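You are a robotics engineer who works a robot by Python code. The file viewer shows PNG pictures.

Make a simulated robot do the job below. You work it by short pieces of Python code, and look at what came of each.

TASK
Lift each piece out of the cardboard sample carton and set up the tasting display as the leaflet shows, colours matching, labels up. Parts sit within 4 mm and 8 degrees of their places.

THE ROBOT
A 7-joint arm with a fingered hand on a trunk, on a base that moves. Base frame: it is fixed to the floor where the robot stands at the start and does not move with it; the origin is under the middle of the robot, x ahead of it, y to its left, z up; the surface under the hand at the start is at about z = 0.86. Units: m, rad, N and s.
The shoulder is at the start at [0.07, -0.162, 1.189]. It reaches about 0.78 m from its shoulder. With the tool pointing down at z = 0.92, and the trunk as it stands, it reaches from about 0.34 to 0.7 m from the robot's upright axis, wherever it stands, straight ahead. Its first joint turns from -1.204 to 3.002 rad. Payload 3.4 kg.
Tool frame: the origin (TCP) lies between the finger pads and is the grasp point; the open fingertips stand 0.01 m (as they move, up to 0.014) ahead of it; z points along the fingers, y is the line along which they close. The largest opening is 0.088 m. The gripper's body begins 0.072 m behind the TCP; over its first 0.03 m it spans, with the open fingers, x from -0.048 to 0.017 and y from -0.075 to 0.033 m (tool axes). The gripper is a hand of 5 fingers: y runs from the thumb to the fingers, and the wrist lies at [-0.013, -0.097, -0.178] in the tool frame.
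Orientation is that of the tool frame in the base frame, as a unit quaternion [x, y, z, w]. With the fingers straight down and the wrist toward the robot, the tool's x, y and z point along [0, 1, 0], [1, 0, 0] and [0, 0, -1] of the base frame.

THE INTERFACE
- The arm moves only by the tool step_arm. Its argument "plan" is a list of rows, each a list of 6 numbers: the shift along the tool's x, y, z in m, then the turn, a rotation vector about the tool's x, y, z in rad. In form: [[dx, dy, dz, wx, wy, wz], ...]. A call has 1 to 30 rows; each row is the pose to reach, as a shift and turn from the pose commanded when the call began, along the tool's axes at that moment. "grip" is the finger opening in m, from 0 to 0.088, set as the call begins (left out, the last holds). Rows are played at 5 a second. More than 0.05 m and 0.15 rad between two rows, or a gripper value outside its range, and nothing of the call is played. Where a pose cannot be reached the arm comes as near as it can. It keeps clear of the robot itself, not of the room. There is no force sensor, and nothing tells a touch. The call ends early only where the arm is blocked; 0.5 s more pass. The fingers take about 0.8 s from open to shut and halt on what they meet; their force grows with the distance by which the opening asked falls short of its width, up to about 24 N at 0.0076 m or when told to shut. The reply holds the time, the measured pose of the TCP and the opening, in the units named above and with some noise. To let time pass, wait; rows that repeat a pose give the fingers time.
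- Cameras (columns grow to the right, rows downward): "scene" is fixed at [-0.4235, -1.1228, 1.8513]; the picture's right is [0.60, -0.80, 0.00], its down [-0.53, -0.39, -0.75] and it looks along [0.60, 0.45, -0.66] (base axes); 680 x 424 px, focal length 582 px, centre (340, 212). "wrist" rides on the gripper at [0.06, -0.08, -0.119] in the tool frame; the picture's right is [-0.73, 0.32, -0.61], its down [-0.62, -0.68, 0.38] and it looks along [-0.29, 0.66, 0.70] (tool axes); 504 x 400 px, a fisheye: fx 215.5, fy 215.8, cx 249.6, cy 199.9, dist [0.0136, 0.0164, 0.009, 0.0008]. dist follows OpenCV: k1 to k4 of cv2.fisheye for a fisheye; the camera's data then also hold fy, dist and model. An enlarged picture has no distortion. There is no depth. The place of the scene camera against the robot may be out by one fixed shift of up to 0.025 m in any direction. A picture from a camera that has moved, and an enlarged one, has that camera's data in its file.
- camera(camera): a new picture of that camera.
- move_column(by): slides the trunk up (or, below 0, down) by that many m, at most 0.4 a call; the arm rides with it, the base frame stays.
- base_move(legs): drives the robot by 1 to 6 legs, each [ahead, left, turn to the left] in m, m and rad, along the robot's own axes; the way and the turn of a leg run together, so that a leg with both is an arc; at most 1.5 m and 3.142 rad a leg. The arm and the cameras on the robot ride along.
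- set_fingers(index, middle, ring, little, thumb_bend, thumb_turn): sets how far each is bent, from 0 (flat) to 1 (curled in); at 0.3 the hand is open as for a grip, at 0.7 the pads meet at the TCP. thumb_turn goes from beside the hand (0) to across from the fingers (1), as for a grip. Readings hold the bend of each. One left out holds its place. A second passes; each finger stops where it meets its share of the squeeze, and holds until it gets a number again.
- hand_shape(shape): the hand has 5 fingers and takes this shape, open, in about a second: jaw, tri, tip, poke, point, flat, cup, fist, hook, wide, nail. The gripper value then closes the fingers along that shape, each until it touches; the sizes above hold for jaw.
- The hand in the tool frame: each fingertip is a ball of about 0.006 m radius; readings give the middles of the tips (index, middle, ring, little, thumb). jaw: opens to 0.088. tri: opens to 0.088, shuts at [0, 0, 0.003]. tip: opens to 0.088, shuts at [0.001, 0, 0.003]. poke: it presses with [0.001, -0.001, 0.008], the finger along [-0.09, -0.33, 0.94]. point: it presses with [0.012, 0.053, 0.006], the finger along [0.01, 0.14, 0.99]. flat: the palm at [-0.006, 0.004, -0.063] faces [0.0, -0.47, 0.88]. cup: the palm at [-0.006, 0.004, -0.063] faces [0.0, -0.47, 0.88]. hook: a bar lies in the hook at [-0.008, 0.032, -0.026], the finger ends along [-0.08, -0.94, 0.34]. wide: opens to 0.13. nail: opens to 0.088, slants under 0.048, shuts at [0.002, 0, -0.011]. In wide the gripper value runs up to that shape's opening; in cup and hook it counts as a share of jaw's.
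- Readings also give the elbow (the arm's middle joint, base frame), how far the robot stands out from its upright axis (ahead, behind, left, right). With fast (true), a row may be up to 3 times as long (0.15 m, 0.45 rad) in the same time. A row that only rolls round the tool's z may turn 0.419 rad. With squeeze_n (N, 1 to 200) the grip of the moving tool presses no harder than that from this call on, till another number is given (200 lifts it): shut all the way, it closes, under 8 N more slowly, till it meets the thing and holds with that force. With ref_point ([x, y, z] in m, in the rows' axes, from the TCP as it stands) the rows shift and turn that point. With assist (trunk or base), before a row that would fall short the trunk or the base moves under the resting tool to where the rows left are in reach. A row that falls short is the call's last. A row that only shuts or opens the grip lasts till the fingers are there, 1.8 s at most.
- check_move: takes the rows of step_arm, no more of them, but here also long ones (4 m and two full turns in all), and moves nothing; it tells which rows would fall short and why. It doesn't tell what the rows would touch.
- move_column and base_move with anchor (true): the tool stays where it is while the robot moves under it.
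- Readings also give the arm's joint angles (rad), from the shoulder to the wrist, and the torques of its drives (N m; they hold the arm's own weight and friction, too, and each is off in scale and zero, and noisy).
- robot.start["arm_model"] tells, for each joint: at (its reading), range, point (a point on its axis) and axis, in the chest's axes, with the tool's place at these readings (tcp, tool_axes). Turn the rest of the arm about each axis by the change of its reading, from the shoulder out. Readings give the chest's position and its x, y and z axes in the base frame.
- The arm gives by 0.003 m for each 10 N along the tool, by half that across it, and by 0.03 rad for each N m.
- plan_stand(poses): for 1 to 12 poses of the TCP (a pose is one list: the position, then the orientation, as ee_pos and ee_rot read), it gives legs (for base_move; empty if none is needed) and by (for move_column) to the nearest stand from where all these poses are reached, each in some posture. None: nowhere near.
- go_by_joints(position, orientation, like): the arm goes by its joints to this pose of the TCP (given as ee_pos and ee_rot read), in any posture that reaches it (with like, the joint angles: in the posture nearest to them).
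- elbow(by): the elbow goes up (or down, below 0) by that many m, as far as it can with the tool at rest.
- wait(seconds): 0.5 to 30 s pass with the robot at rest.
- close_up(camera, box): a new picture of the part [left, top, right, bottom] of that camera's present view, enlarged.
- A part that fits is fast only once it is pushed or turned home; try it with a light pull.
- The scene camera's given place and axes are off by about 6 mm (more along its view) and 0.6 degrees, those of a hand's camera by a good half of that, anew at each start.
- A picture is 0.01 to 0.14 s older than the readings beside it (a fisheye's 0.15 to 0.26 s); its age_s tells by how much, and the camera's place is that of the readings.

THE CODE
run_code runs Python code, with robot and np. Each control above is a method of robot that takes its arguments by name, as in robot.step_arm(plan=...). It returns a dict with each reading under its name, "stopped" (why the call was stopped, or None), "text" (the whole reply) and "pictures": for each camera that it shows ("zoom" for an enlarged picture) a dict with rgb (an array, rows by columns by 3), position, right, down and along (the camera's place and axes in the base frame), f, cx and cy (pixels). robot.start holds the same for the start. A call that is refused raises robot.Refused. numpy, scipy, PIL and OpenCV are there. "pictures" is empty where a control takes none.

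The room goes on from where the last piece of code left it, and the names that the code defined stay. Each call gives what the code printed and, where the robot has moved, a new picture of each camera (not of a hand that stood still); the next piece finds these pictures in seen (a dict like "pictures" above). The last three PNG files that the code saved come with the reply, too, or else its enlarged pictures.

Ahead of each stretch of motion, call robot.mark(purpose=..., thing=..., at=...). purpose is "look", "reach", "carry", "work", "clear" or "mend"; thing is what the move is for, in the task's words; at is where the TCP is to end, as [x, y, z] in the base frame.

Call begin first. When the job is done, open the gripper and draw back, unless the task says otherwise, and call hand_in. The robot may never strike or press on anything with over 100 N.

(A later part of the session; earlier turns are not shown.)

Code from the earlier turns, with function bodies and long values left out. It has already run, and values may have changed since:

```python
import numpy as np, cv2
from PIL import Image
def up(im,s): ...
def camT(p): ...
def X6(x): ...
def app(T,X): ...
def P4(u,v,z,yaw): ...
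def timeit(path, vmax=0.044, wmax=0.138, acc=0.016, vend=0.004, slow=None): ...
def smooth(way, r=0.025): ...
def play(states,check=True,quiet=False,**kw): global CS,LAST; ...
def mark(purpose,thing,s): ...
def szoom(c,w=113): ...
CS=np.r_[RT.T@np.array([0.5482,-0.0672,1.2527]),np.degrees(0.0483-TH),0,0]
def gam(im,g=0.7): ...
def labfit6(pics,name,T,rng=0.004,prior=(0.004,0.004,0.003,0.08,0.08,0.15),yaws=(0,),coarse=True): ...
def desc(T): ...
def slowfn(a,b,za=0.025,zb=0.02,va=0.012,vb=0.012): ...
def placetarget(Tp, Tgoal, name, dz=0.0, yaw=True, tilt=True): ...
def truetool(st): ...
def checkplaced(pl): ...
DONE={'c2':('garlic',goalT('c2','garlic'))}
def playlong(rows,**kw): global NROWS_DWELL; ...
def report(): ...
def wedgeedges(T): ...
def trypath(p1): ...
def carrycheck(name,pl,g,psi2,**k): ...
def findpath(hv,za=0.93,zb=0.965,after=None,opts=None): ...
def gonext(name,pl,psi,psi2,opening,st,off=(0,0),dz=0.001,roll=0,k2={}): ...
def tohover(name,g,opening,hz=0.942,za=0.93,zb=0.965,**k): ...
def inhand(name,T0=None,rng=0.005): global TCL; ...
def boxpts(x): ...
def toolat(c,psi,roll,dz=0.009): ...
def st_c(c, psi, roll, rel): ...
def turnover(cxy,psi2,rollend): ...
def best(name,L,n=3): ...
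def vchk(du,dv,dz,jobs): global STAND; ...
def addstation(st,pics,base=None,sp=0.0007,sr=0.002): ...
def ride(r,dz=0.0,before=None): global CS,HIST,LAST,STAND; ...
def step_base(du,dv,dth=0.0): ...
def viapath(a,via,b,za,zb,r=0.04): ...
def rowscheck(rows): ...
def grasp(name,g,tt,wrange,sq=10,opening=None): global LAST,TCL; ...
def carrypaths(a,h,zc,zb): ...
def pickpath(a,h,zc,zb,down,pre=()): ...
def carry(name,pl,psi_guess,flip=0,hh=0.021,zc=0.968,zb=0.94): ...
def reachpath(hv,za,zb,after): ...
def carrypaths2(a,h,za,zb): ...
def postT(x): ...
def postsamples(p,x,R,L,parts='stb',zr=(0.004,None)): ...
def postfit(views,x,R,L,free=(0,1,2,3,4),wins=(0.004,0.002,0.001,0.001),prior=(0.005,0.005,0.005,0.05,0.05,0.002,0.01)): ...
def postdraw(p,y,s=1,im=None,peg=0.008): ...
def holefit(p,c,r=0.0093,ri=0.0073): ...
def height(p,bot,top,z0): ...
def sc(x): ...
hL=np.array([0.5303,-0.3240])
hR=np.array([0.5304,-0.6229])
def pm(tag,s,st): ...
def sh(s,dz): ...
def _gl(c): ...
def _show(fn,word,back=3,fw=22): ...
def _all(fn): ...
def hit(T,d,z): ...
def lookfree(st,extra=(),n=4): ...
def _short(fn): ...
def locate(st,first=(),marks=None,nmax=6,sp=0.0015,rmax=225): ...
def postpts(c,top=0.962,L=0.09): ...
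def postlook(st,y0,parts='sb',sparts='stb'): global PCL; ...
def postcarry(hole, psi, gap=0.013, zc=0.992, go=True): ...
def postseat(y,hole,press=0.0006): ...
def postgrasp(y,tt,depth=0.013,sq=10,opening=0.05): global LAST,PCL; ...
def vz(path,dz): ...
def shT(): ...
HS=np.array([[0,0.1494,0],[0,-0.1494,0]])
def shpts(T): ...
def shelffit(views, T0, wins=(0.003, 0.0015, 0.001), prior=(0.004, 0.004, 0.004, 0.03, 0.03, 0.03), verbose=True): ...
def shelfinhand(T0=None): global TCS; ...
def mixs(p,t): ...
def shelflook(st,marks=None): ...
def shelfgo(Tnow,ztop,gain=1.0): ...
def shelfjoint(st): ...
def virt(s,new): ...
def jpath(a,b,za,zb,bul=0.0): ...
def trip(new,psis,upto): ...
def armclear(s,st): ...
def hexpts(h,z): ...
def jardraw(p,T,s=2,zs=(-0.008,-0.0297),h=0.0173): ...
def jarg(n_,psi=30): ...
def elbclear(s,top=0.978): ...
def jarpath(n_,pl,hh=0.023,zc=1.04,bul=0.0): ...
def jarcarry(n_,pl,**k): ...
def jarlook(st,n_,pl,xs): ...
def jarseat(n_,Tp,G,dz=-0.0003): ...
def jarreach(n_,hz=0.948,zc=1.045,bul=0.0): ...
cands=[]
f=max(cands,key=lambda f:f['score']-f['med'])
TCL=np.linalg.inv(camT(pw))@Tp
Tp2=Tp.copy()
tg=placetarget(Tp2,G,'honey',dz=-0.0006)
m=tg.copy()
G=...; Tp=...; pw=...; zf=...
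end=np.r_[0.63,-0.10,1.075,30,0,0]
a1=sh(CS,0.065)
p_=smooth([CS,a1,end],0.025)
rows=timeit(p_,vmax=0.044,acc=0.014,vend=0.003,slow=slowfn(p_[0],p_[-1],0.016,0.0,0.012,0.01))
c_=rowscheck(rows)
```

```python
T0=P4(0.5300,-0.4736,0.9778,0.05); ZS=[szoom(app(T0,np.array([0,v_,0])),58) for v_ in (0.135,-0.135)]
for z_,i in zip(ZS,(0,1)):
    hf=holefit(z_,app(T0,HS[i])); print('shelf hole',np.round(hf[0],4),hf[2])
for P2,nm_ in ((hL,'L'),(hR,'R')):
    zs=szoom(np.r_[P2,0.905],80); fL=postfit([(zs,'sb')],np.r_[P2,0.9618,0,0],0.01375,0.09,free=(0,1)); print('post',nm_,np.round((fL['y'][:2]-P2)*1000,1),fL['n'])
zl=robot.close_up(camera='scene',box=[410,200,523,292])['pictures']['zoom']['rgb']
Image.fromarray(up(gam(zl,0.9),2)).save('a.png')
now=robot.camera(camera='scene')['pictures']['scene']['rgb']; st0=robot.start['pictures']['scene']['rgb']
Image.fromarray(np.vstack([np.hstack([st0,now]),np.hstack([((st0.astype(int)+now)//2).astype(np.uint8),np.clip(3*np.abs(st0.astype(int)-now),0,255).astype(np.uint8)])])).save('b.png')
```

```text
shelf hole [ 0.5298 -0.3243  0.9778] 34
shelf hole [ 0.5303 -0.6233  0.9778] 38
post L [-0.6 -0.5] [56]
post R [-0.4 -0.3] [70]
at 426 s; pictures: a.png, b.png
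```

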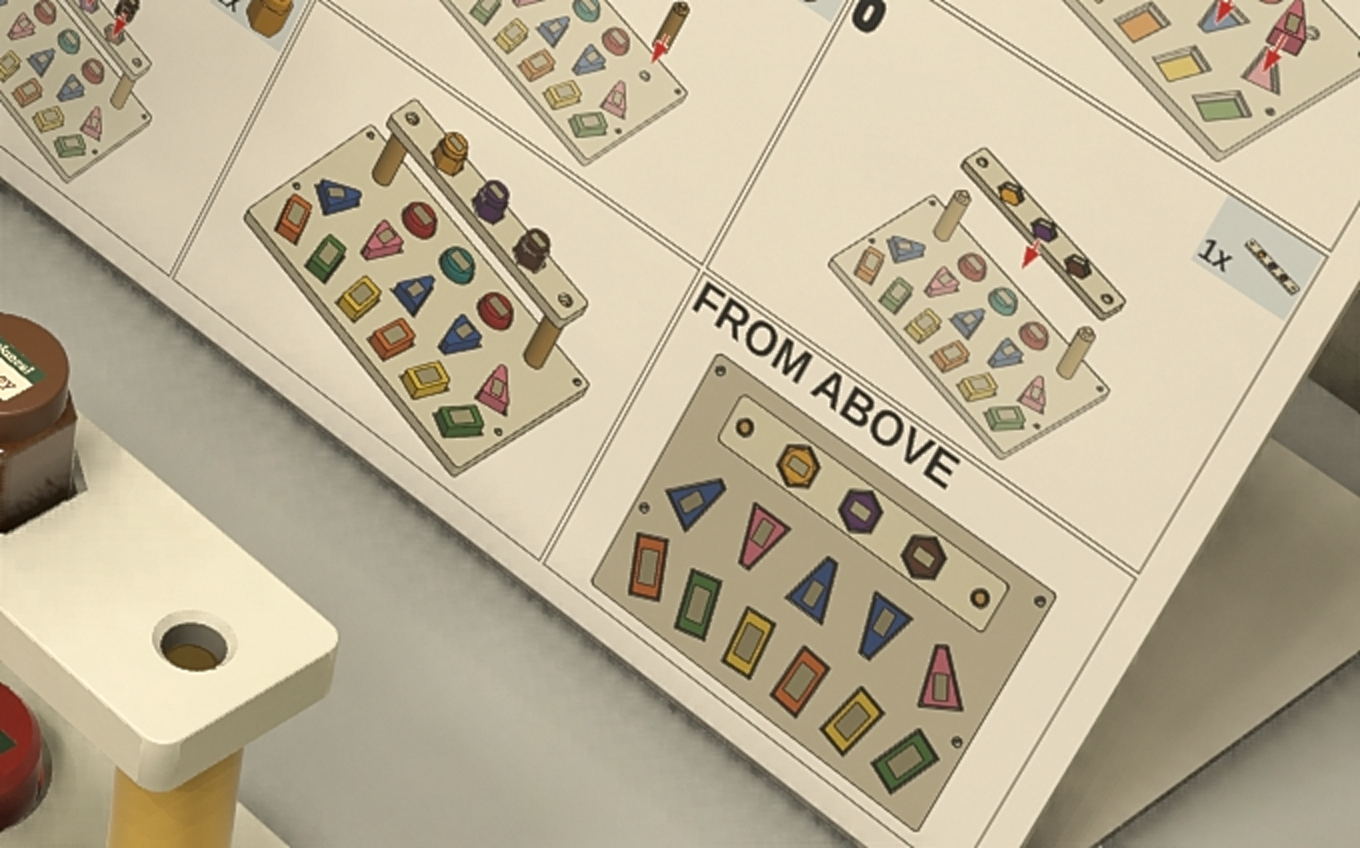

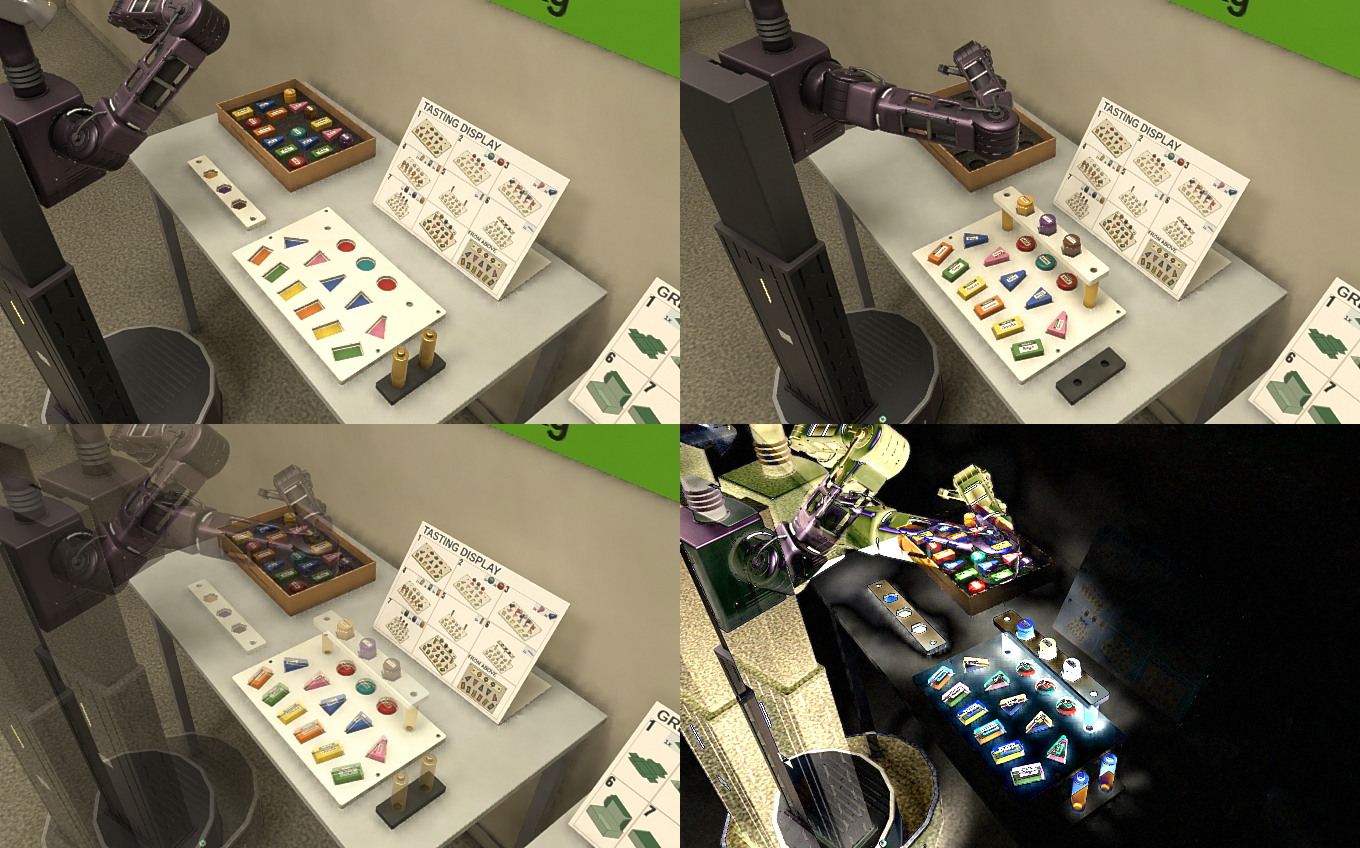

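Request:
hand_in()

```text
Handed in.
```

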